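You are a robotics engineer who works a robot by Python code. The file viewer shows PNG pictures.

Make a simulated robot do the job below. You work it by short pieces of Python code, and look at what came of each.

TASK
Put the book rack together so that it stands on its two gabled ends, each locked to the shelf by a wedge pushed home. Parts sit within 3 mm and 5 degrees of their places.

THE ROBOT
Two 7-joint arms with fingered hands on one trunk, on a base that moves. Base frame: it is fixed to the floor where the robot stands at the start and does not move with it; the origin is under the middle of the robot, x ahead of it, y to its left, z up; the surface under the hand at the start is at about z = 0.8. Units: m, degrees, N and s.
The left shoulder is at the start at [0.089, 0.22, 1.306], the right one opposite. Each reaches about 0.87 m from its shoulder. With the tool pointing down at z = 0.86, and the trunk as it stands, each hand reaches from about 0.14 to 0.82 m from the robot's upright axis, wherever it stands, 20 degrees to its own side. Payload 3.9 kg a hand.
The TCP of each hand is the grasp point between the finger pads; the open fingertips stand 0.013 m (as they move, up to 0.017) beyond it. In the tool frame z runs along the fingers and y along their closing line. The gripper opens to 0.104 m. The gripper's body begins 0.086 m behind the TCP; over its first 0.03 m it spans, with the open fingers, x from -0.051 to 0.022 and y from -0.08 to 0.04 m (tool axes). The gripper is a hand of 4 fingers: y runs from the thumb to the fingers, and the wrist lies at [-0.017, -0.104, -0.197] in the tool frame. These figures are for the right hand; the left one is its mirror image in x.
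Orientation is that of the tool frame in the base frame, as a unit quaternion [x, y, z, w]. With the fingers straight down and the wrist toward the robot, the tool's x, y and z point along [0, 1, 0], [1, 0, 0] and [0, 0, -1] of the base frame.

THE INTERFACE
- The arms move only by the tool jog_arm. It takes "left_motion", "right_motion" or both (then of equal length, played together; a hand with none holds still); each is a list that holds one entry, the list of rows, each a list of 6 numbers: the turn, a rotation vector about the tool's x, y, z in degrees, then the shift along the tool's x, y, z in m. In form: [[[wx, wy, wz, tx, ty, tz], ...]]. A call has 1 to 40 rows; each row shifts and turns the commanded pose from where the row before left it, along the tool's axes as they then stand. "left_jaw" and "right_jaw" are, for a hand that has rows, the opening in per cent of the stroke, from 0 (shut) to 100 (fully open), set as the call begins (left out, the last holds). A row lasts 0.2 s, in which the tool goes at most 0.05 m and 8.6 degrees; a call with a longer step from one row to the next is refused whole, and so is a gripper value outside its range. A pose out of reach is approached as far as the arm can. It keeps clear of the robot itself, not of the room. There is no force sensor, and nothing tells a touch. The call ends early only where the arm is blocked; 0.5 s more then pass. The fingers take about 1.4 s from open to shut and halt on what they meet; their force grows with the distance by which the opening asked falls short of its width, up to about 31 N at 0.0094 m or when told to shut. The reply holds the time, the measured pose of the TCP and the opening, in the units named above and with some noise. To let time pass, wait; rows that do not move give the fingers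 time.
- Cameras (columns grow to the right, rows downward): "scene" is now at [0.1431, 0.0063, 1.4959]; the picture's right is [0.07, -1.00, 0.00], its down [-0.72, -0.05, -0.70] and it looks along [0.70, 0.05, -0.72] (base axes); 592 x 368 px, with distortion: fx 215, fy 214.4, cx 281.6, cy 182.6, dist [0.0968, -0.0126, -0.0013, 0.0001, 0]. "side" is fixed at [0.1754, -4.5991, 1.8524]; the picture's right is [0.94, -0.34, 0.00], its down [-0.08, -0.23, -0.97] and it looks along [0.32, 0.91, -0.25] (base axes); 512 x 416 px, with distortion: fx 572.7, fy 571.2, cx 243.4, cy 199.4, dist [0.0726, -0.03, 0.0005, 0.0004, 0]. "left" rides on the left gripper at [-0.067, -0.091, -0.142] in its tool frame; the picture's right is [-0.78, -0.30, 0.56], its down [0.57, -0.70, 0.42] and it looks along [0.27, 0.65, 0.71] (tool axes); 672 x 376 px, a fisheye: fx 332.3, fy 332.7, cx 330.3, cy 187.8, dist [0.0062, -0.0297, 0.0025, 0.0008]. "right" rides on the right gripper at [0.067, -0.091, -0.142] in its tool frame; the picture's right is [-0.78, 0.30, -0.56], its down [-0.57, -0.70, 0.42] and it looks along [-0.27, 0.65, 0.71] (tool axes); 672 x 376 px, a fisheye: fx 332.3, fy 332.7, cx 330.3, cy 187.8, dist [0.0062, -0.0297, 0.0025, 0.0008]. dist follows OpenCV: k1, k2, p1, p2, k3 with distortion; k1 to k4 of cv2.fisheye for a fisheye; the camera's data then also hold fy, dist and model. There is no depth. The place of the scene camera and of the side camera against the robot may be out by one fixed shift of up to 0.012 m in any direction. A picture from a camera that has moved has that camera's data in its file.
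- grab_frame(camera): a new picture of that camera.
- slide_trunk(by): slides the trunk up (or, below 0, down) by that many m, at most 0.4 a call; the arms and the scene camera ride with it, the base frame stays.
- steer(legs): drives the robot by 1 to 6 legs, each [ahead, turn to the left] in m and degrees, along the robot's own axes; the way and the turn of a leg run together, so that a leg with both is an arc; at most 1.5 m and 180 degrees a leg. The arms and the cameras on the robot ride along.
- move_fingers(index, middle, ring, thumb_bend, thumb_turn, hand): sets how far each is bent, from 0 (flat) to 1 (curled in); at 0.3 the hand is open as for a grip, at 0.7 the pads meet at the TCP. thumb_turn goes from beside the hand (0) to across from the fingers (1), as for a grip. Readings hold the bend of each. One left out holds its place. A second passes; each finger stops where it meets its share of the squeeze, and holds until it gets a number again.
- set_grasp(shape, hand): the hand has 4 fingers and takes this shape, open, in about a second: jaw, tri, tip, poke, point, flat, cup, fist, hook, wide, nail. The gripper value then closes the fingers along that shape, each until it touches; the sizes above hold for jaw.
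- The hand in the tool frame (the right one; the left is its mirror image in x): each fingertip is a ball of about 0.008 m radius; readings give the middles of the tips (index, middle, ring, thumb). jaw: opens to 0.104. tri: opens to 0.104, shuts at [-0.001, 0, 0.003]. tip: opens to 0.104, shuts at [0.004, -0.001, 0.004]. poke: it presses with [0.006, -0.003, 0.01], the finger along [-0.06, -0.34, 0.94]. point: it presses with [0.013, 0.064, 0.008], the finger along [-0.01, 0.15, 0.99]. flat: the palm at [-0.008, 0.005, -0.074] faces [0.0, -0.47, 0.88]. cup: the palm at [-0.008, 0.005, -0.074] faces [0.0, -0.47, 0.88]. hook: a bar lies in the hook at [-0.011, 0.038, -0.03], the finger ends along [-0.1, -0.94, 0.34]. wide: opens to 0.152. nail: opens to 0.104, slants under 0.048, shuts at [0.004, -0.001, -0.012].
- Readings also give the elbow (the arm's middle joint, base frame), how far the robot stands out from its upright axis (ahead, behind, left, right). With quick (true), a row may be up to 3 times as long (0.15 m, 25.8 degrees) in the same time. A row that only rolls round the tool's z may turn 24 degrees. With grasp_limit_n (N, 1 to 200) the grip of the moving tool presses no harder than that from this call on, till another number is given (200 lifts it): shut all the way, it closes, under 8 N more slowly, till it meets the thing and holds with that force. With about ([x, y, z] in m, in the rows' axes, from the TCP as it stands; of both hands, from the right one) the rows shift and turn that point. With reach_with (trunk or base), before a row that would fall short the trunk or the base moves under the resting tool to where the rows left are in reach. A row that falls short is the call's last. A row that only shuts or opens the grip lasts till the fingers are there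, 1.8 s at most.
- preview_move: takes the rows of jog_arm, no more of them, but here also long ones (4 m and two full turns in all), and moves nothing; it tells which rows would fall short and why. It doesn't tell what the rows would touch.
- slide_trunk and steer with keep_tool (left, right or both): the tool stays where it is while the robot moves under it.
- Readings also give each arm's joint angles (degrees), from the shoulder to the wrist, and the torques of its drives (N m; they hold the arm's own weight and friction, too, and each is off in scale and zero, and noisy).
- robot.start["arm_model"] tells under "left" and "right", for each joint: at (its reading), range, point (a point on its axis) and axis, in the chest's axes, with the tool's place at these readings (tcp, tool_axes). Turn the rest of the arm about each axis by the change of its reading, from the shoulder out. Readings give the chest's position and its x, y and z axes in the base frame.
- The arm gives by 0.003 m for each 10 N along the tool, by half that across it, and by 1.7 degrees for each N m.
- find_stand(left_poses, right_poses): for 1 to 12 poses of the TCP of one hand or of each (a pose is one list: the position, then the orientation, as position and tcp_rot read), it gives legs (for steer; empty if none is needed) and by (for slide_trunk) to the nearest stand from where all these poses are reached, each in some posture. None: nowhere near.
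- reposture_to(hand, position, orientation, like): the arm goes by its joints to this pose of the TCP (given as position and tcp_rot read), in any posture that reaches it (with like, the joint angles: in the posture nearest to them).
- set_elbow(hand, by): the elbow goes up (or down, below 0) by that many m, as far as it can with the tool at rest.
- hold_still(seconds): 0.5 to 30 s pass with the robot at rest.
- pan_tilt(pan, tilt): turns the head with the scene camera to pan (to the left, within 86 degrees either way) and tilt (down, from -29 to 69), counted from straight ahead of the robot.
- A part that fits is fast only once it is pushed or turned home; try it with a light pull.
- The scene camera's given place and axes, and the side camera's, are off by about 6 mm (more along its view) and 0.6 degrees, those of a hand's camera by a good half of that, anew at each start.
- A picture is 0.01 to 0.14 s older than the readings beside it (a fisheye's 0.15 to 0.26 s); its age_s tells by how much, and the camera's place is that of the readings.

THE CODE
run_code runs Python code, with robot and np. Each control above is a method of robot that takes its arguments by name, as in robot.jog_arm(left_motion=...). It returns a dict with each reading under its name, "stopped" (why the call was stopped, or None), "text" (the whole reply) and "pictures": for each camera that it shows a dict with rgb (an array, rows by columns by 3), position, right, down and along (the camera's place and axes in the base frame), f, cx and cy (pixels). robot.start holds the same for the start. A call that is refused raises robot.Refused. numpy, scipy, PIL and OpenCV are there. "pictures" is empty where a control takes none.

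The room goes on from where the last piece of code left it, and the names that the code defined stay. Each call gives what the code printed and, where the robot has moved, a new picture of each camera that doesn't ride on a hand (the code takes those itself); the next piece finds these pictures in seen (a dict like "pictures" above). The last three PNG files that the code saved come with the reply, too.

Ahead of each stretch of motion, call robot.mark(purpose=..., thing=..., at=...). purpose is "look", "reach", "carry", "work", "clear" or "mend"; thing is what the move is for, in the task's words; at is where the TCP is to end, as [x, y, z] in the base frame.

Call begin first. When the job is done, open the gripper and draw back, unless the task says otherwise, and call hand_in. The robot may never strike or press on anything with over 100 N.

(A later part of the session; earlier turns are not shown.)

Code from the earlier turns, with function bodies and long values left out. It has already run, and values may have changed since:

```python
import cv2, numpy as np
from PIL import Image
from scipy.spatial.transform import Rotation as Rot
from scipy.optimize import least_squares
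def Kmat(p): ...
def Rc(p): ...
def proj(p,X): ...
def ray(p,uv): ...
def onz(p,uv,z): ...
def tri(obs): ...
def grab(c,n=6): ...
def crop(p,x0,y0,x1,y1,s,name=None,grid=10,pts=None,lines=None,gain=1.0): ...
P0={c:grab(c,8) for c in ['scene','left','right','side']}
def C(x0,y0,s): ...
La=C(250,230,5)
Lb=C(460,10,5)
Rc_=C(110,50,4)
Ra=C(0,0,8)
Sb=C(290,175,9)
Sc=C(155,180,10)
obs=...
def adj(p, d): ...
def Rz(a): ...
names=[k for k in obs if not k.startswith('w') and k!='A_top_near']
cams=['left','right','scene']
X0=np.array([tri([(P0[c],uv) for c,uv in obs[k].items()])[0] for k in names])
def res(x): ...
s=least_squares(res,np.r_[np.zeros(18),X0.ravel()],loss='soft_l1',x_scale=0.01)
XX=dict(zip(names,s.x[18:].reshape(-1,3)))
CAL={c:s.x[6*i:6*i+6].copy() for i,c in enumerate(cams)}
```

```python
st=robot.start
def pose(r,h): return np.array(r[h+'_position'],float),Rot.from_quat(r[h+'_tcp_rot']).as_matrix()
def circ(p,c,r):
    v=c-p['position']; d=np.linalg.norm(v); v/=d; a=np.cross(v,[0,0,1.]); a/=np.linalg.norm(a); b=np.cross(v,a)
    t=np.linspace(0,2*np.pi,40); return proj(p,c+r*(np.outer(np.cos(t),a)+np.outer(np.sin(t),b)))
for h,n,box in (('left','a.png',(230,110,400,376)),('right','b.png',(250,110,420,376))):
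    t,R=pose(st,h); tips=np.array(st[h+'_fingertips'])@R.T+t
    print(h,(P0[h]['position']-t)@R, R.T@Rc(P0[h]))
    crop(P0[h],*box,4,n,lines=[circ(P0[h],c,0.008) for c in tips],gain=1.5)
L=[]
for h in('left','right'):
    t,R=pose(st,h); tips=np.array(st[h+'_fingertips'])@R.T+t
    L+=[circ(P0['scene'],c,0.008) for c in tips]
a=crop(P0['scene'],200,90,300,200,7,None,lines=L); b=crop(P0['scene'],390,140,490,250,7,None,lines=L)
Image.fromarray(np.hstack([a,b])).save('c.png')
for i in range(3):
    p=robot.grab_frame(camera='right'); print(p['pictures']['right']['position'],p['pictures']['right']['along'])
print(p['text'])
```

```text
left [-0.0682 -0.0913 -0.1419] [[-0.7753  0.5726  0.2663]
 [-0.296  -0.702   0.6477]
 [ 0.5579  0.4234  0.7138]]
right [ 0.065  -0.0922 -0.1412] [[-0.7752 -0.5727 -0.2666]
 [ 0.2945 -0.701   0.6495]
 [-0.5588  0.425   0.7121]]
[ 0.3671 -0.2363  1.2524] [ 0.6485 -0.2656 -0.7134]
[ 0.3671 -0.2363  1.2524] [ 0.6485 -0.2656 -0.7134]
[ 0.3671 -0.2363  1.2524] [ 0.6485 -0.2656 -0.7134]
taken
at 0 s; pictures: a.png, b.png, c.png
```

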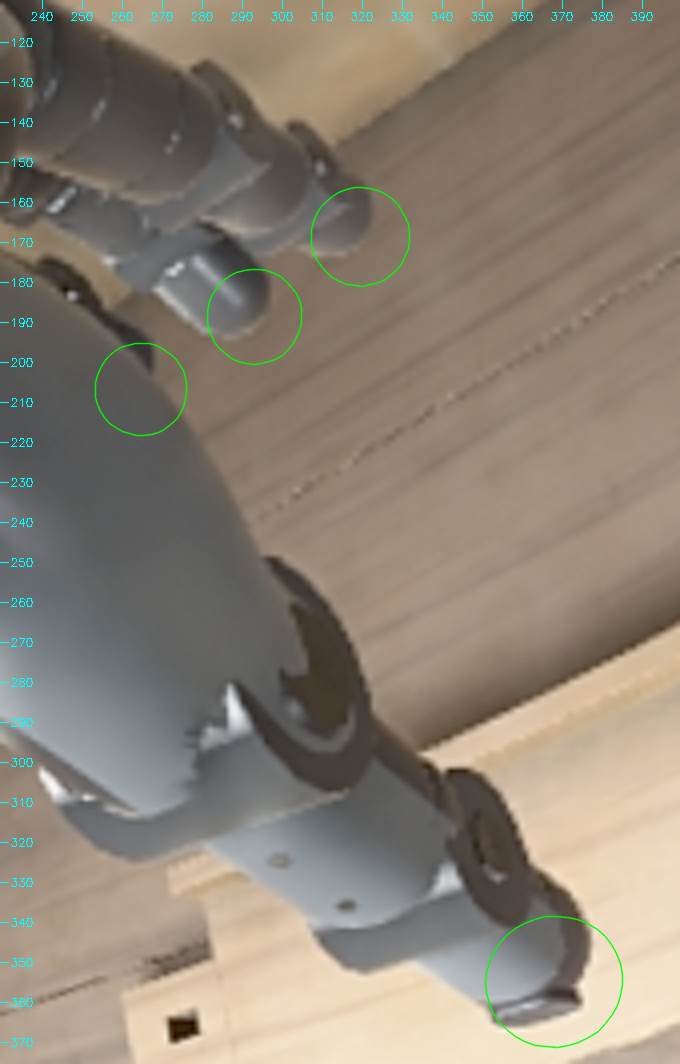

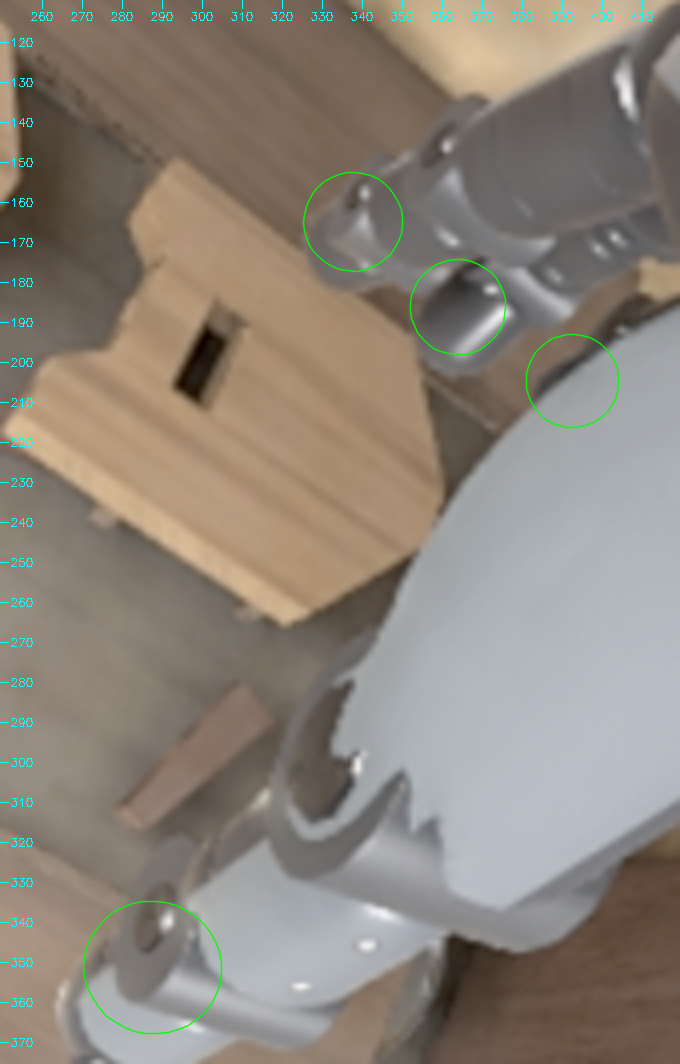

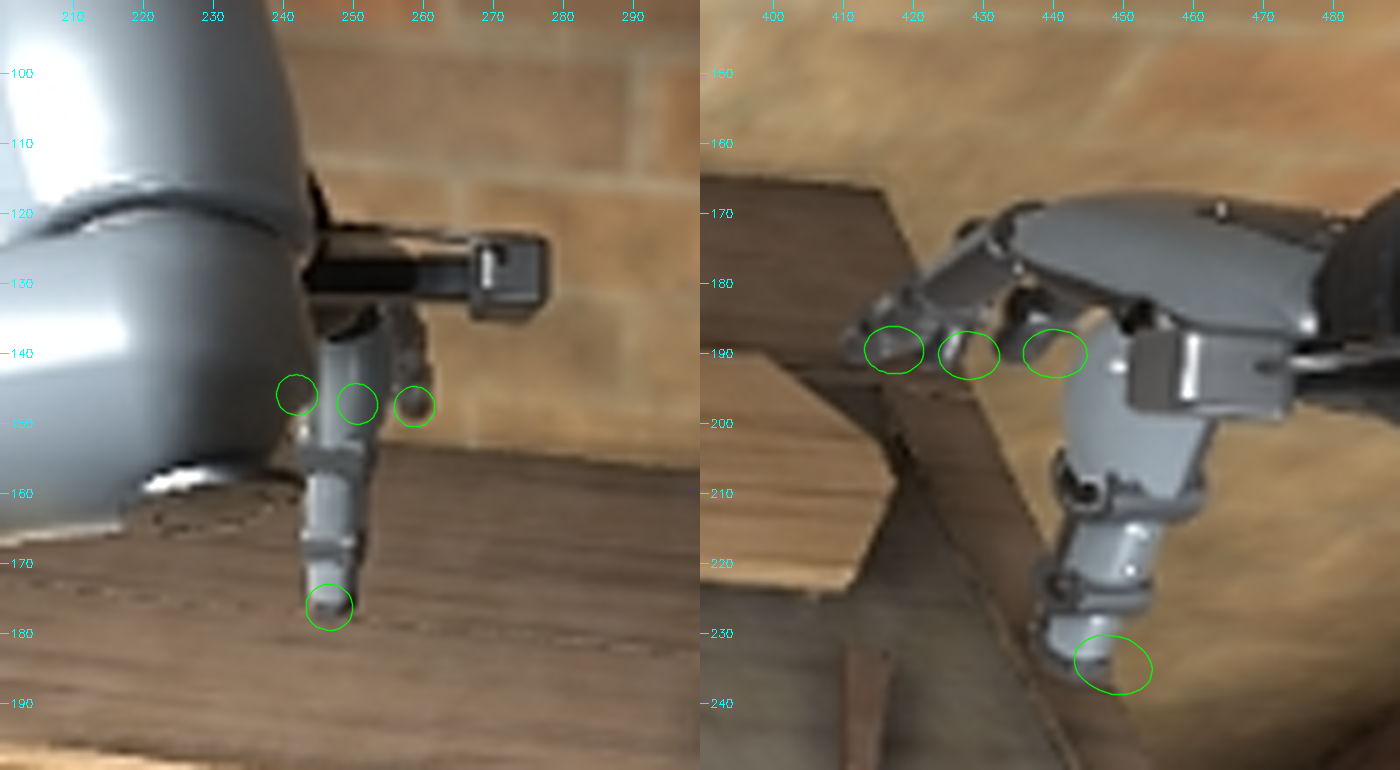

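```python
src='''
from scipy.ndimage import map_coordinates, gaussian_filter
from matplotlib.path import Path as _P
'''
try:
    exec(src); print('mpl ok')
except Exception as e: print(e)
from scipy.ndimage import map_coordinates, gaussian_filter
DIM=dict(W=.150,H=.175,hs=.135,tw=.015,n1=.046,n2=.030,nh=.018,mw=.051,m0=.045,m1=.062,ET=.016,
 SW=.129,L=.295,T=.016,tnw=.049,tl=.060,hw=.012,h0=.015,h1=.034,rt=.012,rh=.021,
 wl=.085,wa=.011,wb=.022,wt=.010,ws=0.0)
# a prism: loops in 2D, lo, hi, axes order (a,b,n)
def prisms(kind,D):
    if kind=='end':
        W=D['W']/2
        o=[(-W,0),(-D['n1'],0),(-D['n2'],D['nh']),(D['n2'],D['nh']),(D['n1'],0),(W,0),(W,D['hs']),(D['tw'],D['H']),(-D['tw'],D['H']),(-W,D['hs'])]
        m=D['mw']/2; h=[(-m,D['m0']),(m,D['m0']),(m,D['m1']),(-m,D['m1'])]
        return [([o,h],-D['ET']/2,D['ET']/2,(0,2,1))]
    if kind=='shelf':
        w=D['SW']/2;l=D['L']/2;t=D['tnw']/2;e=l+D['tl'];h=D['hw']/2
        o=[(-w,-l),(-t,-l),(-t,-e),(t,-e),(t,-l),(w,-l),(w,l),(t,l),(t,e),(-t,e),(-t,l),(-w,l)]
        hs=[[(-h,s*(l+D['h0'])),(h,s*(l+D['h0'])),(h,s*(l+D['h1'])),(-h,s*(l+D['h1']))] for s in(1,-1)]
        r=[(w-D['rt'],-l),(w,-l),(w,l),(w-D['rt'],l)]
        return [([o]+hs,0,D['T'],(0,1,2)),([r],D['T'],D['T']+D['rh'],(0,1,2))]
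    if kind=='wedge': # z from tip (0) to head, y=0 the straight side, x thickness
        o=[(0,0),(D['wa'],0),(D['wb']+D['ws'],D['wl']),(D['ws'],D['wl'])]
        return [([o],-D['wt']/2,D['wt']/2,(1,2,0))]
def mk(l,z,ax):
    l=np.array(l,float); X=np.zeros((len(l),3)); X[:,ax[0]]=l[:,0];X[:,ax[1]]=l[:,1];X[:,ax[2]]=z; return X
def edges(kind,D):
    E=[]
    for loops,lo,hi,ax in prisms(kind,D):
        for l in loops:
            a=mk(l,lo,ax);b=mk(l,hi,ax)
            E+=[np.stack([a,np.roll(a,-1,0)],1),np.stack([b,np.roll(b,-1,0)],1),np.stack([a,b],1)]
    return np.concatenate(E)
def inpoly(pts,l):
    l=np.array(l);x,y=pts[:,0:1],pts[:,1:2];a=l;b=np.roll(l,-1,0)
    with np.errstate(all='ignore'):
        c=((a[:,1]>y)!=(b[:,1]>y))&(x<(b[:,0]-a[:,0])*(y-a[:,1])/(b[:,1]-a[:,1])+a[:,0])
    return c.sum(1)%2==1
def hits(kind,D,T,cam,X,eps=0.0007):
    R,t=T; c=(cam-t)@R; Xl=(X-t)@R; d=Xl-c; n=np.linalg.norm(d,axis=1); tmax=1-eps/n; hit=np.zeros(len(X),bool)
    with np.errstate(all='ignore'):
      for loops,lo,hi,ax in prisms(kind,D):
        cc=c[list(ax)];dd=d[:,list(ax)]
        for z in(lo,hi):
            s=(z-cc[2])/dd[:,2]; p=cc[:2]+dd[:,:2]*s[:,None]; ins=np.zeros(len(X),bool)
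            for l in loops: ins^=inpoly(p,l)
            hit|=ins&(s>0)&(s<tmax)
        for l in loops:
            l=np.array(l)
            for a,b in zip(l,np.roll(l,-1,0)):
                e=b-a; den=dd[:,0]*e[1]-dd[:,1]*e[0]; w=a-cc[:2]
                s=(w[0]*e[1]-w[1]*e[0])/den; u=(w[0]*dd[:,1]-w[1]*dd[:,0])/den; z=cc[2]+dd[:,2]*s
                hit|=(s>0)&(s<tmax)&(u>0)&(u<1)&(z>lo)&(z<hi)
    return hit
def samples(p,parts,name,D,step=3.0,ends=1.5):
    kind,T=parts[name]; E=edges(kind,D)@T[0].T+T[1]
    a=proj(p,E[:,0]);b=proj(p,E[:,1]); I=[];S=[]
    for i in range(len(E)):
        l=np.linalg.norm(a[i]-b[i])
        if l<2*ends+.5 or l>2000: continue
        n=max(1,min(40,int((l-2*ends)/step)+1)); s=(ends+(np.arange(n)+.5)/n*(l-2*ends))/l; I+=[i]*n; S+=list(s)
    I=np.array(I,int);S=np.array(S)
    if len(I)==0: return I,S,np.zeros((0,2)),np.zeros((0,2))
    X=E[I,0]+(E[I,1]-E[I,0])*S[:,None]; uv=proj(p,X); h,w=p['rgb'].shape[:2]
    ok=(uv[:,0]>3)&(uv[:,0]<w-4)&(uv[:,1]>3)&(uv[:,1]<h-4)&((X-p['position'])@p['along']>0.02)
    for k,(kk,TT) in parts.items(): ok&=~hits(kk,D,TT,p['position'],X)
    tg=proj(p,X+(E[I,1]-E[I,0])*1e-3)-uv; tg/=np.linalg.norm(tg,axis=1)[:,None]; nr=np.c_[-tg[:,1],tg[:,0]]
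    return I[ok],S[ok],uv[ok],nr[ok]
def search(p,uv,nr,w,thr=5):
    if 'fl' not in p: p['fl']=p['rgb'].astype(float)
    im=p['fl']; s=np.arange(-w-1,w+1.01,.25); tg=np.c_[nr[:,1],-nr[:,0]]
    pr=0
    for k in(-1,0,1):
        q=uv[:,None]+nr[:,None]*s[None,:,None]+k*tg[:,None]
        pr=pr+np.stack([map_coordinates(im[...,c],[q[...,1],q[...,0]],order=1,mode='nearest') for c in range(3)],-1)/3
    g=np.linalg.norm(pr[:,6:]-pr[:,:-6],axis=-1)/1.5; sm=s[3:-3]
    g=gaussian_filter(g,(0,1.2))
    pk=np.zeros_like(g,bool); pk[:,1:-1]=(g[:,1:-1]>=g[:,:-2])&(g[:,1:-1]>g[:,2:])
    sc=np.where(pk,g*np.exp(-.5*(sm/(w*.7))**2),0); j=np.clip(sc.argmax(1),1,len(sm)-2); i=np.arange(len(uv))
    a,b,c=g[i,j-1],g[i,j],g[i,j+1]; off=sm[j]+.25*np.clip(.5*(a-c)/(a-2*b+c-1e-9),-1,1)
    c1=pr[i,np.clip(j+3-6,0,len(s)-1)];c2=pr[i,np.clip(j+3+6,0,len(s)-1)]
    wood=lambda c:(c[:,0]-c[:,2])>0.16*c[:,0]+4
    ok=(sc[i,j]>0)&(b>thr)&(wood(c1)|wood(c2))
    if p['model']=='fisheye': ok&=(c1.sum(1)>6)&(c2.sum(1)>6)
    return uv+nr*off[:,None],ok,b
def overlay(p,parts,D,box=None,s=3,name='a.png',gain=1.0,extra=None):
    pts=[]
    for n in parts: pts+=list(samples(p,parts,n,D,step=2.0,ends=.3)[2])
    pts=np.array(pts); h,w=p['rgb'].shape[:2]
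    if box is None:
        box=(max(0,int(pts[:,0].min())-12),max(0,int(pts[:,1].min())-12),min(w,int(pts[:,0].max())+12),min(h,int(pts[:,1].max())+12))
        s=max(2,min(10,int(min(1500/(box[2]-box[0]),1100/(box[3]-box[1])))))
    im=crop(p,*box,s,None,gain=gain,lines=extra,grid=20)
    for u,v in pts:
        cv2.circle(im,(int(round((u-box[0]+.5)*s-.5)),int(round((v-box[1]+.5)*s-.5))),1,(0,80,255),-1)
    if name: Image.fromarray(im).save(name)
    return im
Rend=np.array([[1,0,0],[0,0,-1],[0,1,0.]])  # end X->x, Y->z, Z->-y
PARTS={'A':('end',(Rz(0.0)@Rend,np.array([.694,-.0714,.8366]))),'B':('end',(Rz(-.02)@Rend,np.array([.6915,-.293,.8366]))),
 'S':('shelf',(Rz(np.radians(-4.8)),np.array([.610,.262,.809])))}
for c,n in zip(cams,'abc'): overlay(adj(P0[c],CAL[c]),PARTS,DIM,name=n+'.png')
```

```text
No module named 'matplotlib'
at 0 s; pictures: a.png, b.png, c.png
```

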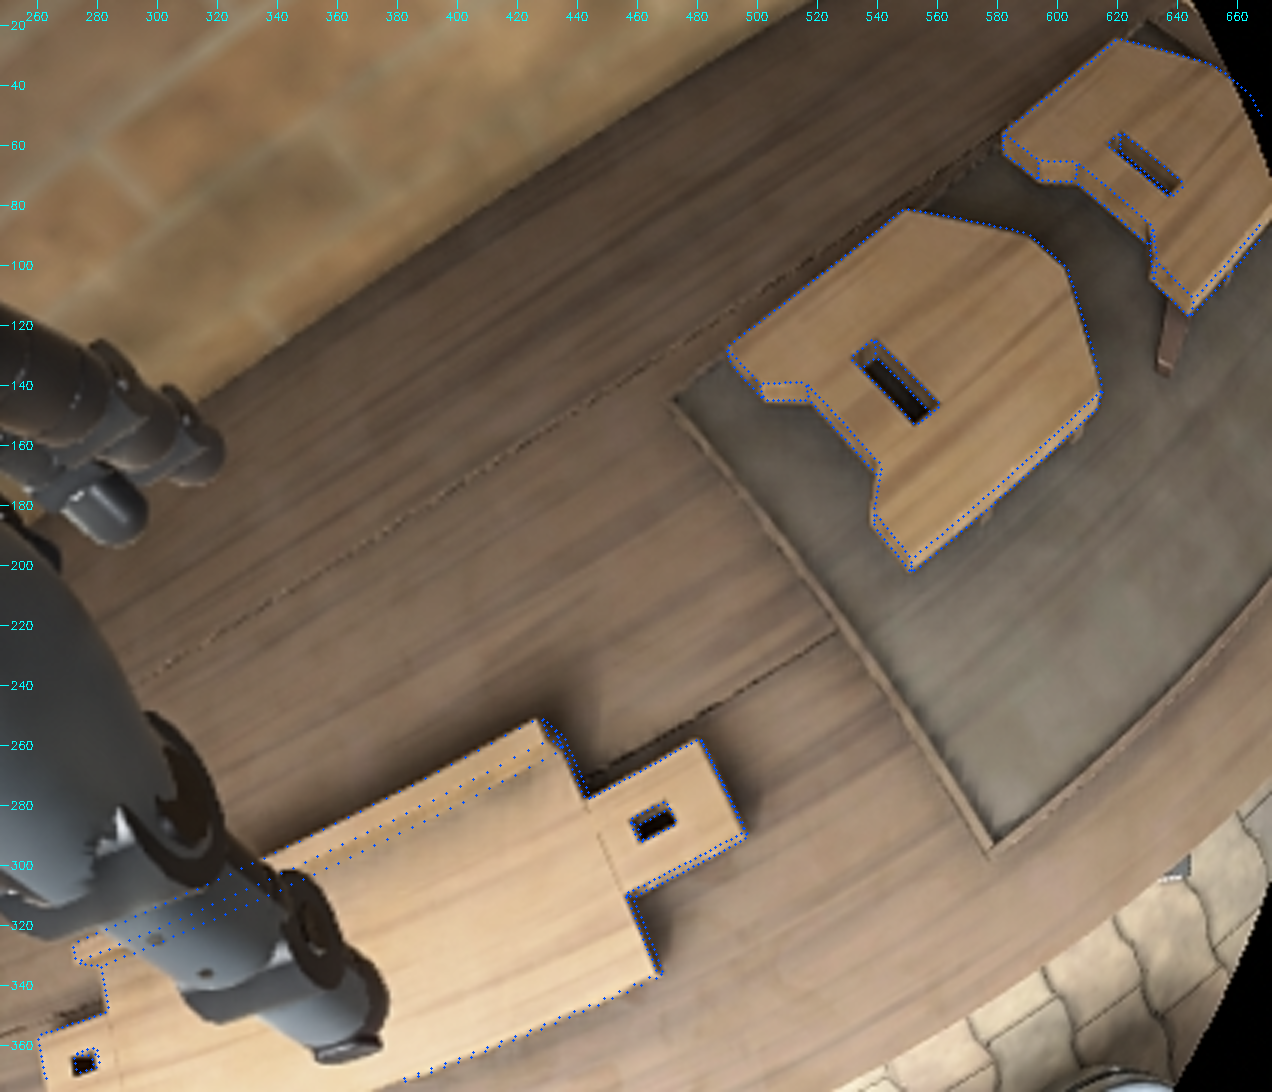

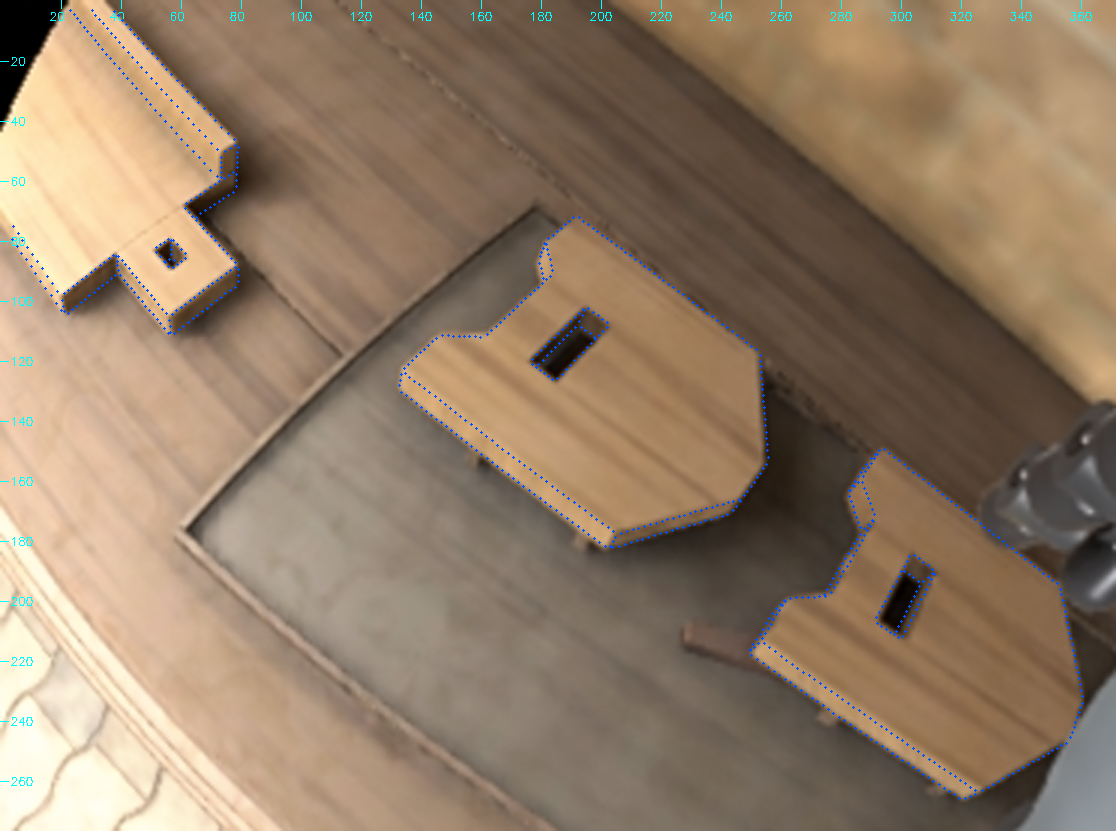

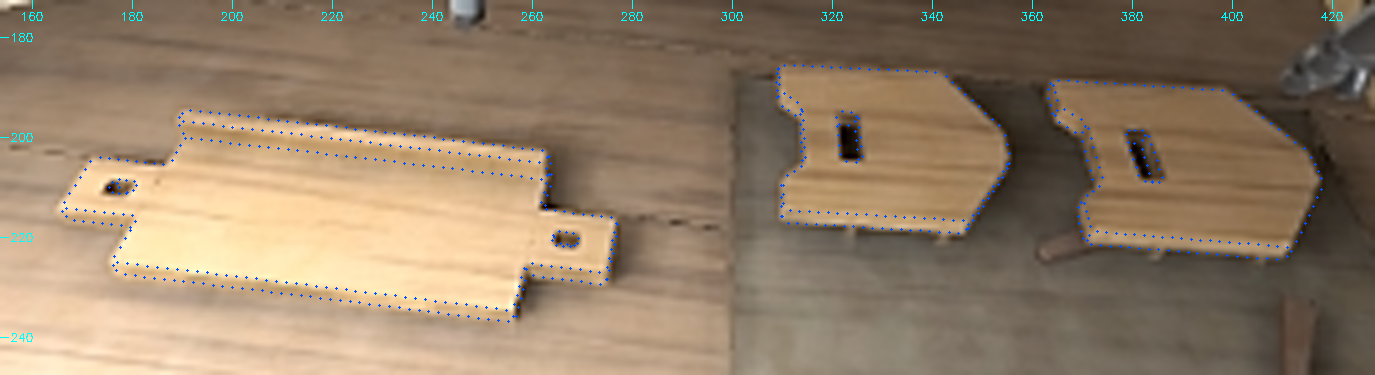

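```python
CSIG={'scene':np.r_[[.008]*3,.008,.008,.011],'left':np.r_[[.005]*3,[.004]*3],'right':np.r_[[.005]*3,[.004]*3]}
def dT(T,d,c=None):
    R,t=T; dR=Rot.from_rotvec(d[:3]).as_matrix(); c=t if c is None else c
    return (dR@R, c+dR@(t-c)+d[3:6])
FLAT=[2,3,4,5]; ALL=[0,1,2,3,4,5]
def fit(frames,POS,free,dims=(),cfree=(),ws=(3,2,1.5,1.2),extra=None,sig=.5,D=None,cal=None,verbose=True,thr=5,fsig=None,pw=None):
    # frames: list of (cam,pic,[keys] or {key:(basekey,Tpre)}); POS key->(kind,T); free key->dof list
    D=dict(DIM if D is None else D); cal={k:v.copy() for k,v in (CAL if cal is None else cal).items()}; POS=dict(POS)
    FD=[np.zeros(6) for f in frames]; P_0=dict(POS)
    def world(PO,keys):
        if isinstance(keys,dict):
            o={}
            for k,Tp in keys.items():
                kind,(R,t)=PO[k]; o[k]=(kind,(R,t)) if Tp is None else (kind,(Tp[0]@R,Tp[0]@t+Tp[1]))
            return o
        return {k:PO[k] for k in keys}
    for w in ws:
        M=[]
        for fi,(c,p,keys) in enumerate(frames):
            if 'fl' not in p: p['fl']=p['rgb'].astype(float)
            q=adj(adj(p,cal[c]),FD[fi]); pr=world(POS,keys)
            for k in pr:
                I,S,uv,nr=samples(q,pr,k,D)
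                if len(I)==0: continue
                m,ok,g=search(q,uv,nr,w,thr)
                if 'mask' in p: ok&=~p['mask'][uv[:,1].astype(int),uv[:,0].astype(int)]
                if ok.sum(): M.append((fi,k,I[ok],S[ok],m[ok],nr[ok],np.clip(g[ok]/20,.4,1)))
        def un(x):
            i=0;PO=dict(POS);DD=dict(D);cc=dict(cal);fd=list(FD)
            for k,f in free.items():
                d=np.zeros(6);d[f]=x[i:i+len(f)];i+=len(f);PO[k]=(POS[k][0],dT(POS[k][1],d))
            for k in dims: DD[k]=D[k]+x[i];i+=1
            for c in cfree: cc[c]=cal[c]+x[i:i+6];i+=6
            if fsig is not None:
                for j in range(len(frames)): fd[j]=FD[j]+x[i:i+6];i+=6
            return PO,DD,cc,fd
        n=sum(len(f) for f in free.values())+len(dims)+6*len(cfree)+(6*len(frames) if fsig is not None else 0)
        def rs(x,only=False):
            PO,DD,cc,fd=un(x); Q=[adj(adj(p,cc[c]),fd[j]) for j,(c,p,keys) in enumerate(frames)]; EE={}; r=[]
            Wd=[world(PO,f[2]) for f in frames]
            for fi,k,I,S,m,nr,g in M:
                kind,T=Wd[fi][k]
                if kind not in EE: EE[kind]=edges(kind,DD)
                E=EE[kind]; X=(E[I,0]+(E[I,1]-E[I,0])*S[:,None])@T[0].T+T[1]
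                r.append(((proj(Q[fi],X)-m)*nr).sum(1)*(1 if only else g))
            if only: return r
            r=np.concatenate(r)/sig; r=np.sign(r)*np.sqrt(np.log1p(r*r))*.5
            pr=[cc[c]/CSIG[c] for c in cfree]+[np.array([(DD[k]-DIM[k])/.004 for k in dims])]+[x*2]
            if fsig is not None: pr+=[f/fsig for f in fd]
            if pw is not None:
                for k,(sr,stt) in pw.items():
                    pr+=[Rot.from_matrix(PO[k][1][0]@P_0[k][1][0].T).as_rotvec()/sr,(PO[k][1][1]-P_0[k][1][1])/stt]
            if extra: pr.append(np.array(extra(PO,DD,cc)))
            return np.concatenate([r]+pr)
        s=least_squares(rs,np.zeros(n),x_scale=.002,max_nfev=15,diff_step=None)
        rr=rs(s.x,True); POS,D,cal,FD=un(s.x)
    sd=np.sqrt(np.diag(np.linalg.pinv(s.jac.T@s.jac)))
    if verbose:
        print('res',[(m[0],m[1],len(r),round(float(np.median(abs(r))),2)) for m,r in zip(M,rr)])
        i=0
        for k,f in free.items():
            R,t=POS[k][1]; print(k,t,'rot',Rot.from_matrix(R).as_euler('xyz',degrees=True).round(2),'sd',(sd[i:i+len(f)]*np.array([57.3]*3+[1000]*3)[f]).round(2)); i+=len(f)
        if dims: print({k:(round(D[k]*1000,1),round(sd[i+j]*1000,1)) for j,k in enumerate(dims)}); i+=len(dims)
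        for c in cfree: print(c,np.degrees(cal[c][:3]).round(2),(cal[c][3:]*1000).round(1),'sd',(sd[i:i+6]*np.array([57.3]*3+[1000]*3)).round(2)); i+=6
    return POS,D,cal
Fl=C(230,110,4);Fr=C(250,110,4);Fs=C(200,90,7);Fs2=lambda X,Y:C(390,140,7)(X-700,Y)
tipobs=[('left','left',0,Fl(329,212)),('left','left',1,Fl(227,294)),('right','right',0,Fr(350,247)),('right','right',1,Fr(458,332)),
('scene','left',0,Fs(414,402)),('scene','left',3,Fs(330,597)),('scene','right',0,Fs2(868,343)),('scene','right',2,Fs2(1027,341)),('scene','right',3,Fs2(1082,660))]
def extip(PO,DD,cc,show=False):
    r=[]
    for c,h,i,uv in tipobs:
        t,R=pose(st,h); X=R@np.array(st[h+'_fingertips'][i])+t
        e=proj(adj(P0[c],cc[c]),X)[0]-uv
        if show: print(c,h,i,e)
        r+=list(e/(1.0 if c=='scene' else 2.5))
    return r
FR0=[(c,P0[c],['A','B','S']) for c in cams]
dk=['W','H','hs','tw','n1','n2','nh','mw','m0','m1','ET','SW','L','T','tnw','tl','hw','h0','h1','rt','rh']
import time; t0=time.time()
PO,D1,cal1=fit(FR0,PARTS,{'A':FLAT,'B':FLAT,'S':FLAT},dims=dk,cfree=cams,extra=extip,ws=(2,1.5,1.2))
extip(PO,D1,cal1,True); print(time.time()-t0)
```

```text
res [(0, 'A', 211, 0.11), (0, 'B', 147, 0.18), (0, 'S', 223, 0.16), (1, 'A', 184, 0.1), (1, 'B', 180, 0.18), (1, 'S', 159, 0.15), (2, 'A', 74, 0.19), (2, 'B', 75, 0.11), (2, 'S', 179, 0.13)]
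A [ 0.694  -0.073   0.8338] rot [90.    0.   -0.47] sd [0.22 3.   0.97 3.69]
B [ 0.6922 -0.2953  0.8342] rot [90.    0.   -0.58] sd [0.25 3.1  1.65 3.78]
S [0.609  0.2627 0.8034] rot [ 0.    0.   -4.45] sd [0.17 2.69 2.29 3.98]
{'W': (np.float64(148.5), np.float64(1.0)), 'H': (np.float64(173.8), np.float64(1.1)), 'hs': (np.float64(134.3), np.float64(0.9)), 'tw': (np.float64(13.9), np.float64(1.0)), 'n1': (np.float64(44.4), np.float64(0.8)), 'n2': (np.float64(28.1), np.float64(0.9)), 'nh': (np.float64(17.9), np.float64(0.4)), 'mw': (np.float64(50.2), np.float64(0.8)), 'm0': (np.float64(44.6), np.float64(0.5)), 'm1': (np.float64(62.9), np.float64(0.5)), 'ET': (np.float64(18.4), np.float64(0.4)), 'SW': (np.float64(129.5), np.float64(0.9)), 'L': (np.float64(296.6), np.float64(2.1)), 'T': (np.float64(17.1), np.float64(0.8)), 'tnw': (np.float64(49.7), np.float64(0.5)), 'tl': (np.float64(60.0), np.float64(0.5)), 'hw': (np.float64(12.4), np.float64(0.7)), 'h0': (np.float64(16.1), np.float64(0.8)), 'h1': (np.float64(34.8), np.float64(0.8)), 'rt': (np.float64(12.5), np.float64(0.4)), 'rh': (np.float64(21.4), np.float64(0.8))}
left [0.02 0.32 0.05] [ 3.4  4.  -0.2] sd [0.19 0.18 0.13 1.29 1.23 2.39]
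right [ 0.25 -0.08 -0.35] [ 0.2 -3.4  4.5] sd [0.18 0.16 0.13 1.24 1.22 2.22]
scene [ 0.12  0.53 -0.01] [-3.2  2.7 -7.2] sd [0.22 0.21 0.13 2.85 2.7  1.8 ]
left left 0 [0.7314 0.0341]
left left 1 [-0.0224 -0.3366]
right right 0 [ 1.0826 -0.071 ]
right right 1 [0.7154 0.4475]
scene left 0 [-0.5897  0.5336]
scene left 3 [-0.4159  0.886 ]
scene right 0 [0.133  0.2286]
scene right 2 [-0.2984  1.0086]
scene right 3 [-0.2946 -1.4665]
12.708454608917236
at 0 s; pictures: none, as the robot has not moved
```

```python
PARTS,DIM,CAL=PO,D1,cal1
Q={c:adj(P0[c],CAL[c]) for c in cams}
def T3(**k): 
    X,e=tri([(Q[c],uv) for c,uv in k.items()]); return X,e
for k in ['tray_far_L','tray_near_L','w1_tip','w2_tip','w2_h1','w2_h2']: print(k,T3(**obs[k]))
print('battenA1',T3(left=Lb(578,880),right=Rc_(190,418),scene=Sb(307,408)))
print('battenA2',T3(left=Lb(731,745),right=Rc_(335,530),scene=Sb(470,420)))
print('battenB1',T3(left=Lb(985,482),right=Rc_(662,765),scene=Sb(855,448)))
for uv in [(81,241),(477,298),(418,166),(139,177),(250,153)]: print(uv,onz(Q['scene'],uv,.803))
crop(P0['right'],215,195,330,325,9,'a.png',gain=1.3)
crop(P0['right'],140,130,220,195,14,'b.png',gain=1.3)
crop(P0['left'],560,90,672,205,9,'c.png',gain=1.4)
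```

```text
tray_far_L (array([ 0.7841, -0.0364,  0.8125]), [array([-0.5, -0.3]), array([-0.4,  0.1]), array([0.2, 0.1])])
tray_near_L (array([ 0.4925, -0.0332,  0.8079]), [array([-0.6, -0.1]), array([-0.6,  0.4]), array([ 0.3, -0.1])])
w1_tip (array([ 0.6116, -0.2645,  0.8183]), [array([ 0.2, -0.4]), array([ 0.2, -0.1]), array([-0.2,  0.2])])
w2_tip (array([ 0.5183, -0.4037,  0.819 ]), [array([0.1, 0.3]), array([-0.1, -0.1])])
w2_h1 (array([ 0.5938, -0.4296,  0.808 ]), [array([-0. , -0.1]), array([0., 0.])])
w2_h2 (array([ 0.5717, -0.4305,  0.8401]), [array([-0.3, -1. ]), array([0.5, 0.3])])
battenA1 (array([ 0.6205, -0.1249,  0.8092]), [array([ 0.4, -0.9]), array([-0.1,  0.4]), array([-0.4,  0. ])])
battenA2 (array([ 0.6209, -0.1949,  0.8069]), [array([-0.2, -0.7]), array([-0.5,  0.1]), array([0. , 0.1])])
battenB1 (array([ 0.6181, -0.3487,  0.8093]), [array([-0.1, -0.1]), array([-0.3, -0.2]), array([0.2, 0.1])])
(81, 241) [[0.4928 0.7024 0.803 ]]
(477, 298) [[ 0.3949 -0.534   0.803 ]]
(418, 166) [[ 0.9693 -0.5921  0.803 ]]
(139, 177) [[0.8056 0.6811 0.803 ]]
(250, 153) [[1.0191 0.224  0.803 ]]
at 0 s; pictures: a.png, b.png, c.png
```

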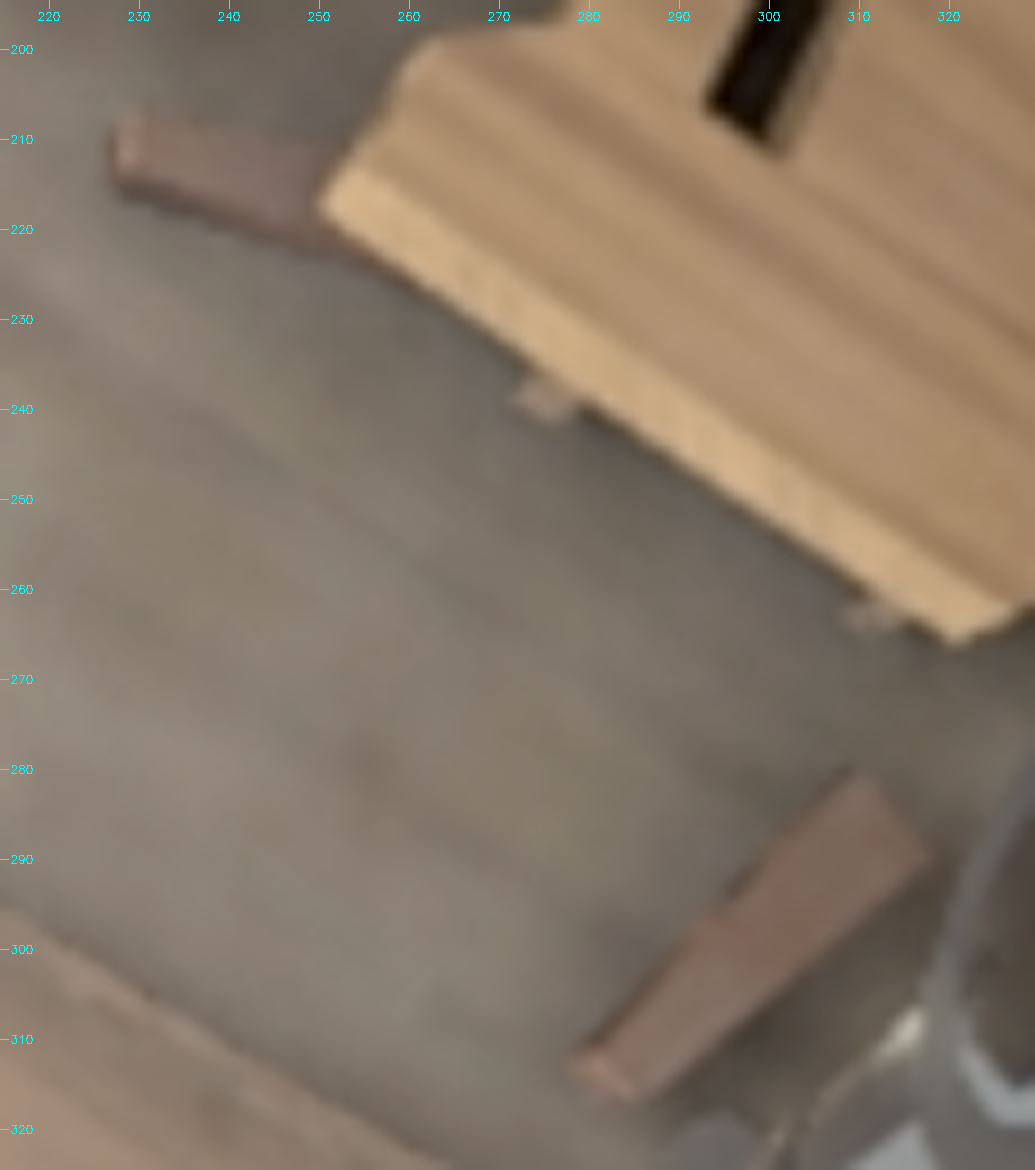

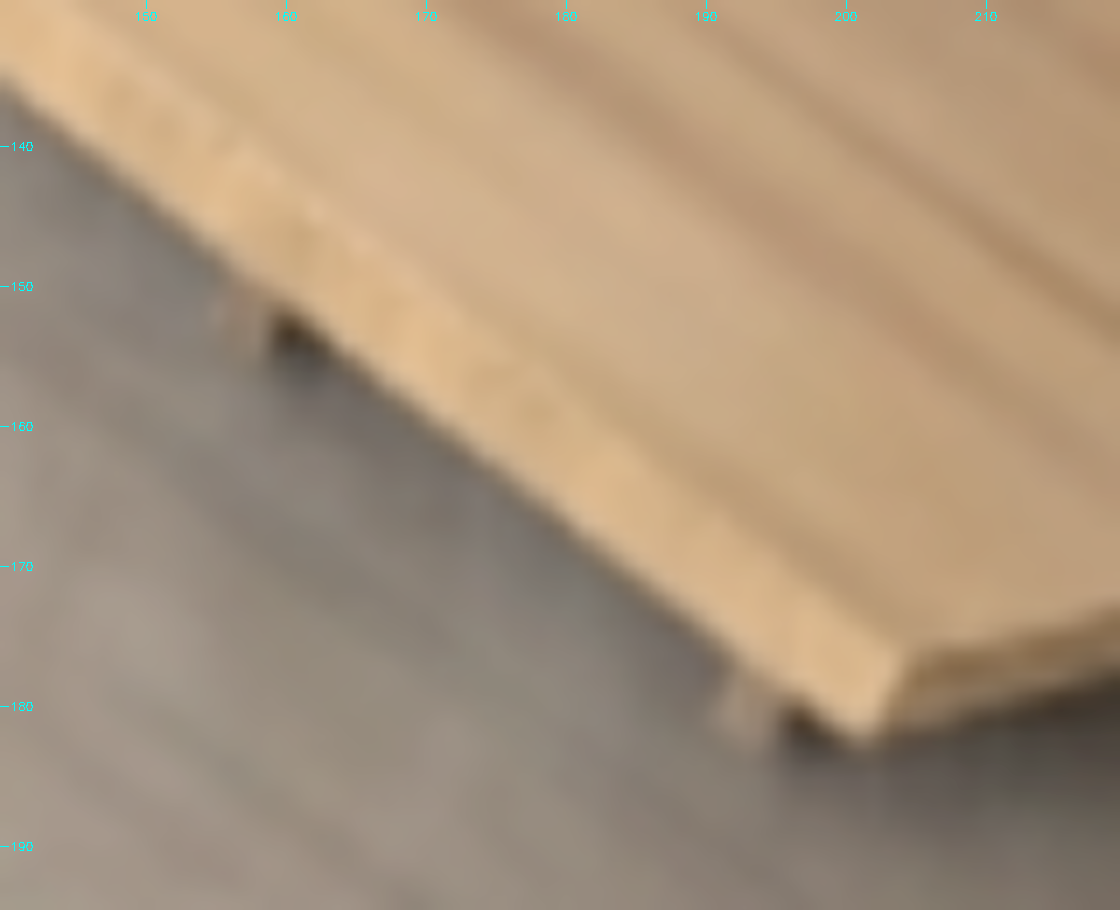

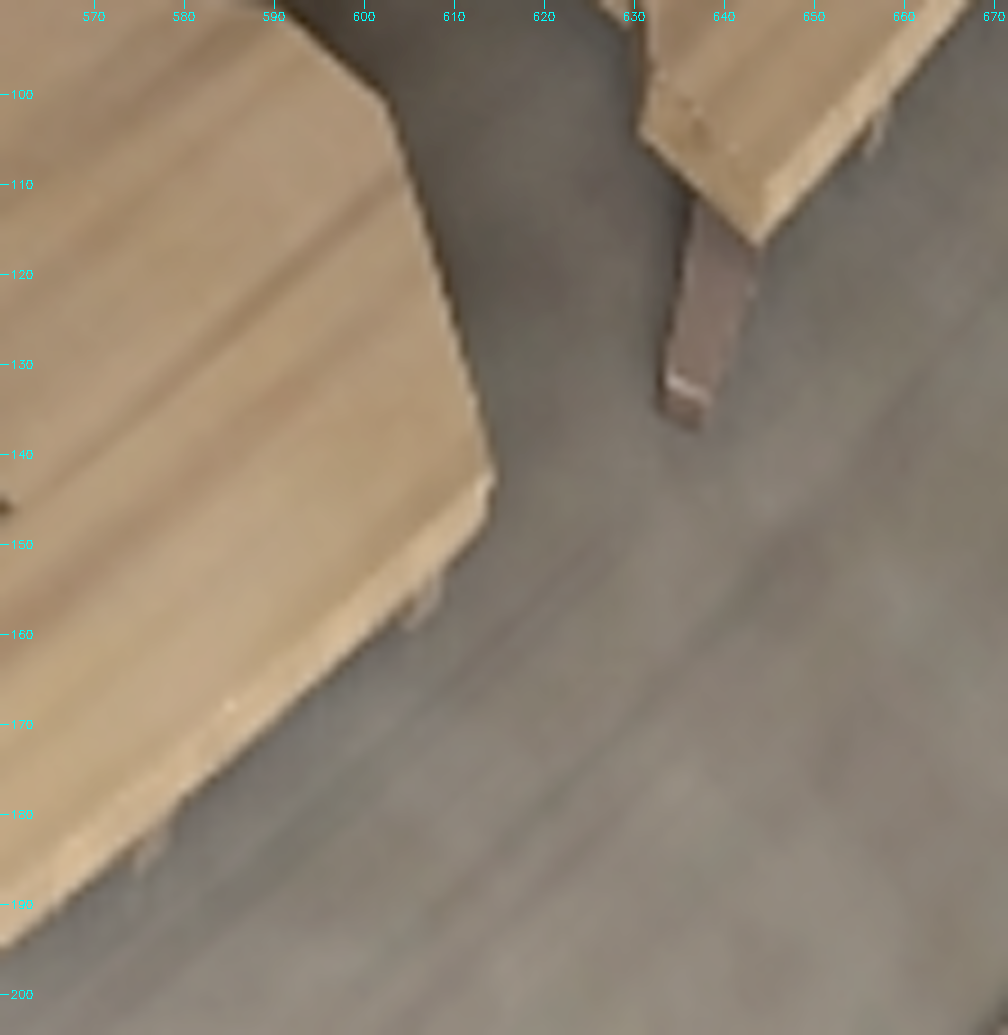

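```python
Wc=C(215,195,9)
for n,xy in dict(h1=(866,765),h2=(935,857),t1=(590,1047),t2=(638,1090)).items(): print(n,onz(Q['right'],Wc(*xy),.818))
for n,xy in dict(t1=(140,115),t2=(135,165),e1=(330,143),e2=(330,222)).items(): print('w1',n,onz(Q['right'],Wc(*xy),.818))
for uv in [(133,367),(150,330),(163,305)]: print('floor/wall',uv,onz(Q['scene'],uv,0))
AM=robot.start['arm_model']
def rv(a,th):
    K=np.array([[0,-a[2],a[1]],[a[2],0,-a[0]],[-a[1],a[0],0]]); return np.eye(3)+np.sin(th)*K+(1-np.cos(th))*K@K
ARM={}
for h in AM:
    m=AM[h]; ax=np.array(m['axis'],float); ax/=np.linalg.norm(ax,axis=1)[:,None]
    Rt=np.array(m['tool_axes'],float).T; u,s_,vt=np.linalg.svd(Rt)
    ARM[h]=dict(at=np.radians(m['at']),rng=np.radians(m['range']),pt=np.array(m['point'],float),ax=ax,tcp=np.array(m['tcp'],float),Rt=u@vt)
def fk(h,q):
    a=ARM[h];R=np.eye(3);t=np.zeros(3);P=[];A=[]
    for i in range(7):
        P.append(R@a['pt'][i]+t);A.append(R@a['ax'][i])
        r=rv(a['ax'][i],q[i]-a['at'][i]); t=t+R@(a['pt'][i]-r@a['pt'][i]); R=R@r
    return R@a['Rt'],R@a['tcp']+t,np.array(P),np.array(A)
def ik(h,R,t,q0,n=80,cen=0.15):
    a=ARM[h];q=q0.copy();lo,hi=a['rng'].T;mid=(lo+hi)/2;half=(hi-lo)/2
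    for it in range(n):
        Rq,tq,P,A=fk(h,q); e=np.r_[t-tq,.3*Rot.from_matrix(R@Rq.T).as_rotvec()]
        J=np.r_[np.cross(A,tq-P).T,.3*A.T]
        w=np.clip(np.minimum(q-lo,hi-q)/.3,.05,1); Jw=J*w
        Ji=(Jw.T@np.linalg.inv(Jw@Jw.T+1e-4*np.eye(6)))*w[:,None]
        g=-(np.exp(-(hi-q)/.25)-np.exp(-(q-lo)/.25))*(cen if it<n-10 else 0)
        dq=Ji@e+(np.eye(7)-Ji@J)@g; dq*=min(1,.3/max(1e-9,abs(dq).max())); q=np.clip(q+dq,lo,hi)
        if cen==0 and np.linalg.norm(e)<1e-5: break
    Rq,tq,P,A=fk(h,q); err=np.linalg.norm(np.r_[t-tq,.3*Rot.from_matrix(R@Rq.T).as_rotvec()])
    return q,err,np.degrees(np.minimum(q-lo,hi-q).min()),P
rng=np.random.default_rng(0)
def best(h,R,t,chest,yaw=0,N=10,show=3):
    B=Rz(np.radians(yaw)); Rl=B.T@R; tl=B.T@(np.array(t)-chest); a=ARM[h]; out=[]
    for i in range(N):
        q0=a['rng'][:,0]+(a['rng'][:,1]-a['rng'][:,0])*(.15+.7*rng.random(7))
        q,e,m,P=ik(h,Rl,tl,q0,60)
        if e<1e-3 and not any(abs(q-o[1]).max()<.6 for o in out): out.append((m,q,P@B.T+chest))
    out.sort(key=lambda o:-o[0])
    for m,q,P in out[:show]: print('   m%.0f'%m,np.degrees(q).round(0),'elb',P[3].round(2),'wr',P[5].round(2))
    if not out: print('   none')
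    return out
def Rdown(yaw): return Rz(np.radians(yaw))@np.array([[0,1,0],[1,0,0],[0,0,-1.]])
def Rzx(z,x):
    z=np.array(z,float);z/=np.linalg.norm(z);x=np.array(x,float);x-=z*(x@z);x/=np.linalg.norm(x);return np.c_[x,np.cross(z,x),z]
dirv=lambda a:np.array([np.cos(np.radians(a)),np.sin(np.radians(a)),0])
for ch in ([.08,0,1.296],[.08,-.15,1.15],[.12,-.25,1.3]):
    ch=np.array(ch);print('chest',ch)
    print(' R pick B yaw180'); best('right',Rdown(180),[.692,-.39,.834],ch)
    print(' R pick B yaw0'); best('right',Rdown(0),[.692,-.39,.834],ch)
for ch in ([.08,0.05,1.296],[.08,0.05,1.15]):
  ch=np.array(ch)
  for a in (90,70,50):
    print(ch,'R cam down, z dir',a); best('right',Rzx(dirv(a),[0,0,-1]),[.58,.0,.92],ch)
```

```text
h1 [[ 0.59  -0.425  0.818]]
h2 [[ 0.5817 -0.4435  0.818 ]]
t1 [[ 0.5204 -0.3988  0.818 ]]
t2 [[ 0.518  -0.4091  0.818 ]]
w1 t1 [[ 0.617  -0.2625  0.818 ]]
w1 t2 [[ 0.6088 -0.2662  0.818 ]]
w1 e1 [[ 0.6337 -0.2921  0.818 ]]
w1 e2 [[ 0.621  -0.2989  0.818 ]]
floor/wall (133, 367) [[0.2434 0.7566 0.    ]]
floor/wall (150, 330) [[0.392  0.7527 0.    ]]
floor/wall (163, 305) [[0.513  0.7404 0.    ]]
chest [0.08  0.    1.296]
 R pick B yaw180
   none
 R pick B yaw0
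   m61 [ 31.  66. -63.  83.  38. -28.  51.] elb [ 0.28 -0.46  1.19] wr [ 0.59 -0.41  1.03]
   m48 [ 12.  25.  -3.  80.  25. -55.   2.] elb [ 0.24 -0.34  1.05] wr [ 0.59 -0.41  1.03]
   m46 [  54.   70. -101.   81.   23.  -14.   86.] elb [ 0.32 -0.46  1.25] wr [ 0.59 -0.41  1.03]
chest [ 0.08 -0.15  1.15]
 R pick B yaw180
   m6 [ 86.   9. 133.  25.  58. 109. -17.] elb [ 0.46 -0.36  1.13] wr [ 0.8  -0.37  1.03]
 R pick B yaw0
   m38 [ 18.  33. -20. 106.  20. -77.  31.] elb [ 0.27 -0.51  0.93] wr [ 0.59 -0.41  1.03]
   m33 [ 51.  72. -72. 111.  39. -51.  70.] elb [ 0.32 -0.61  1.12] wr [ 0.59 -0.41  1.03]
chest [ 0.12 -0.25  1.3 ]
 R pick B yaw180
   none
 R pick B yaw0
   m45 [  59.   52. -102.   98.   15.  -47.  103.] elb [ 0.42 -0.65  1.22] wr [ 0.59 -0.41  1.03]
   m33 [  7.  10. -26.  92.  -6. -61.  32.] elb [ 0.26 -0.51  1.02] wr [ 0.59 -0.41  1.03]
   m22 [  75.   48. -105.   88. -142.   41.  -89.] elb [ 0.46 -0.61  1.28] wr [ 0.59 -0.41  1.03]
[0.08  0.05  1.296] R cam down, z dir 90
   m4 [  58.   22. -129.   25.   22.  111.  -55.] elb [ 0.4  -0.22  1.14] wr [ 0.68 -0.2   0.94]
[0.08  0.05  1.296] R cam down, z dir 70
   m35 [  56.   44. -111.   64.   18.   80.  -57.] elb [ 0.39 -0.32  1.19] wr [ 0.61 -0.22  0.94]
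   m31 [ 33.  38. -65.  55. -23.  84. -38.] elb [ 0.32 -0.31  1.11] wr [ 0.61 -0.22  0.94]
   m19 [  72.   35. -124.   53. -145.  -88.  130.] elb [ 0.43 -0.26  1.23] wr [ 0.61 -0.22  0.94]
[0.08  0.05  1.296] R cam down, z dir 50
   m58 [ 25.  50. -68.  80.  -6.  57. -47.] elb [ 0.28 -0.37  1.12] wr [ 0.53 -0.22  0.94]
   m40 [  52.   55. -107.   88.   32.   58.  -71.] elb [ 0.35 -0.37  1.2 ] wr [ 0.53 -0.22  0.94]
   m33 [  4.  14. -10.  69. -72.  82. -19.] elb [ 0.2  -0.24  1.02] wr [ 0.53 -0.22  0.94]
[0.08 0.05 1.15] R cam down, z dir 90
   m16 [ 51.  45. -71.  62. -19.  99. -26.] elb [ 0.38 -0.33  1.03] wr [ 0.68 -0.2   0.94]
   m1 [  32.   23.   -9.   75.  124. -114. -165.] elb [ 0.34 -0.26  0.94] wr [ 0.68 -0.2   0.94]
[0.08 0.05 1.15] R cam down, z dir 70
   m38 [ 30.  50. -49.  82. -27.  77. -17.] elb [ 0.3  -0.37  0.99] wr [ 0.61 -0.22  0.94]
   m34 [  73.   63. -113.   92.   19.   72.  -50.] elb [ 0.38 -0.37  1.15] wr [ 0.61 -0.22  0.94]
   m19 [  92.   54. -125.   81. -145.  -80.  136.] elb [ 0.42 -0.32  1.21] wr [ 0.61 -0.22  0.94]
[0.08 0.05 1.15] R cam down, z dir 50
   m47 [  9.  44. -29.  97. -43.  59.  -8.] elb [ 0.22 -0.36  0.94] wr [ 0.53 -0.22  0.94]
   m40 [ 26.  65. -59. 104.  -7.  47. -33.] elb [ 0.27 -0.42  1.03] wr [ 0.53 -0.22  0.94]
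at 0 s; pictures: none, as the robot has not moved
```

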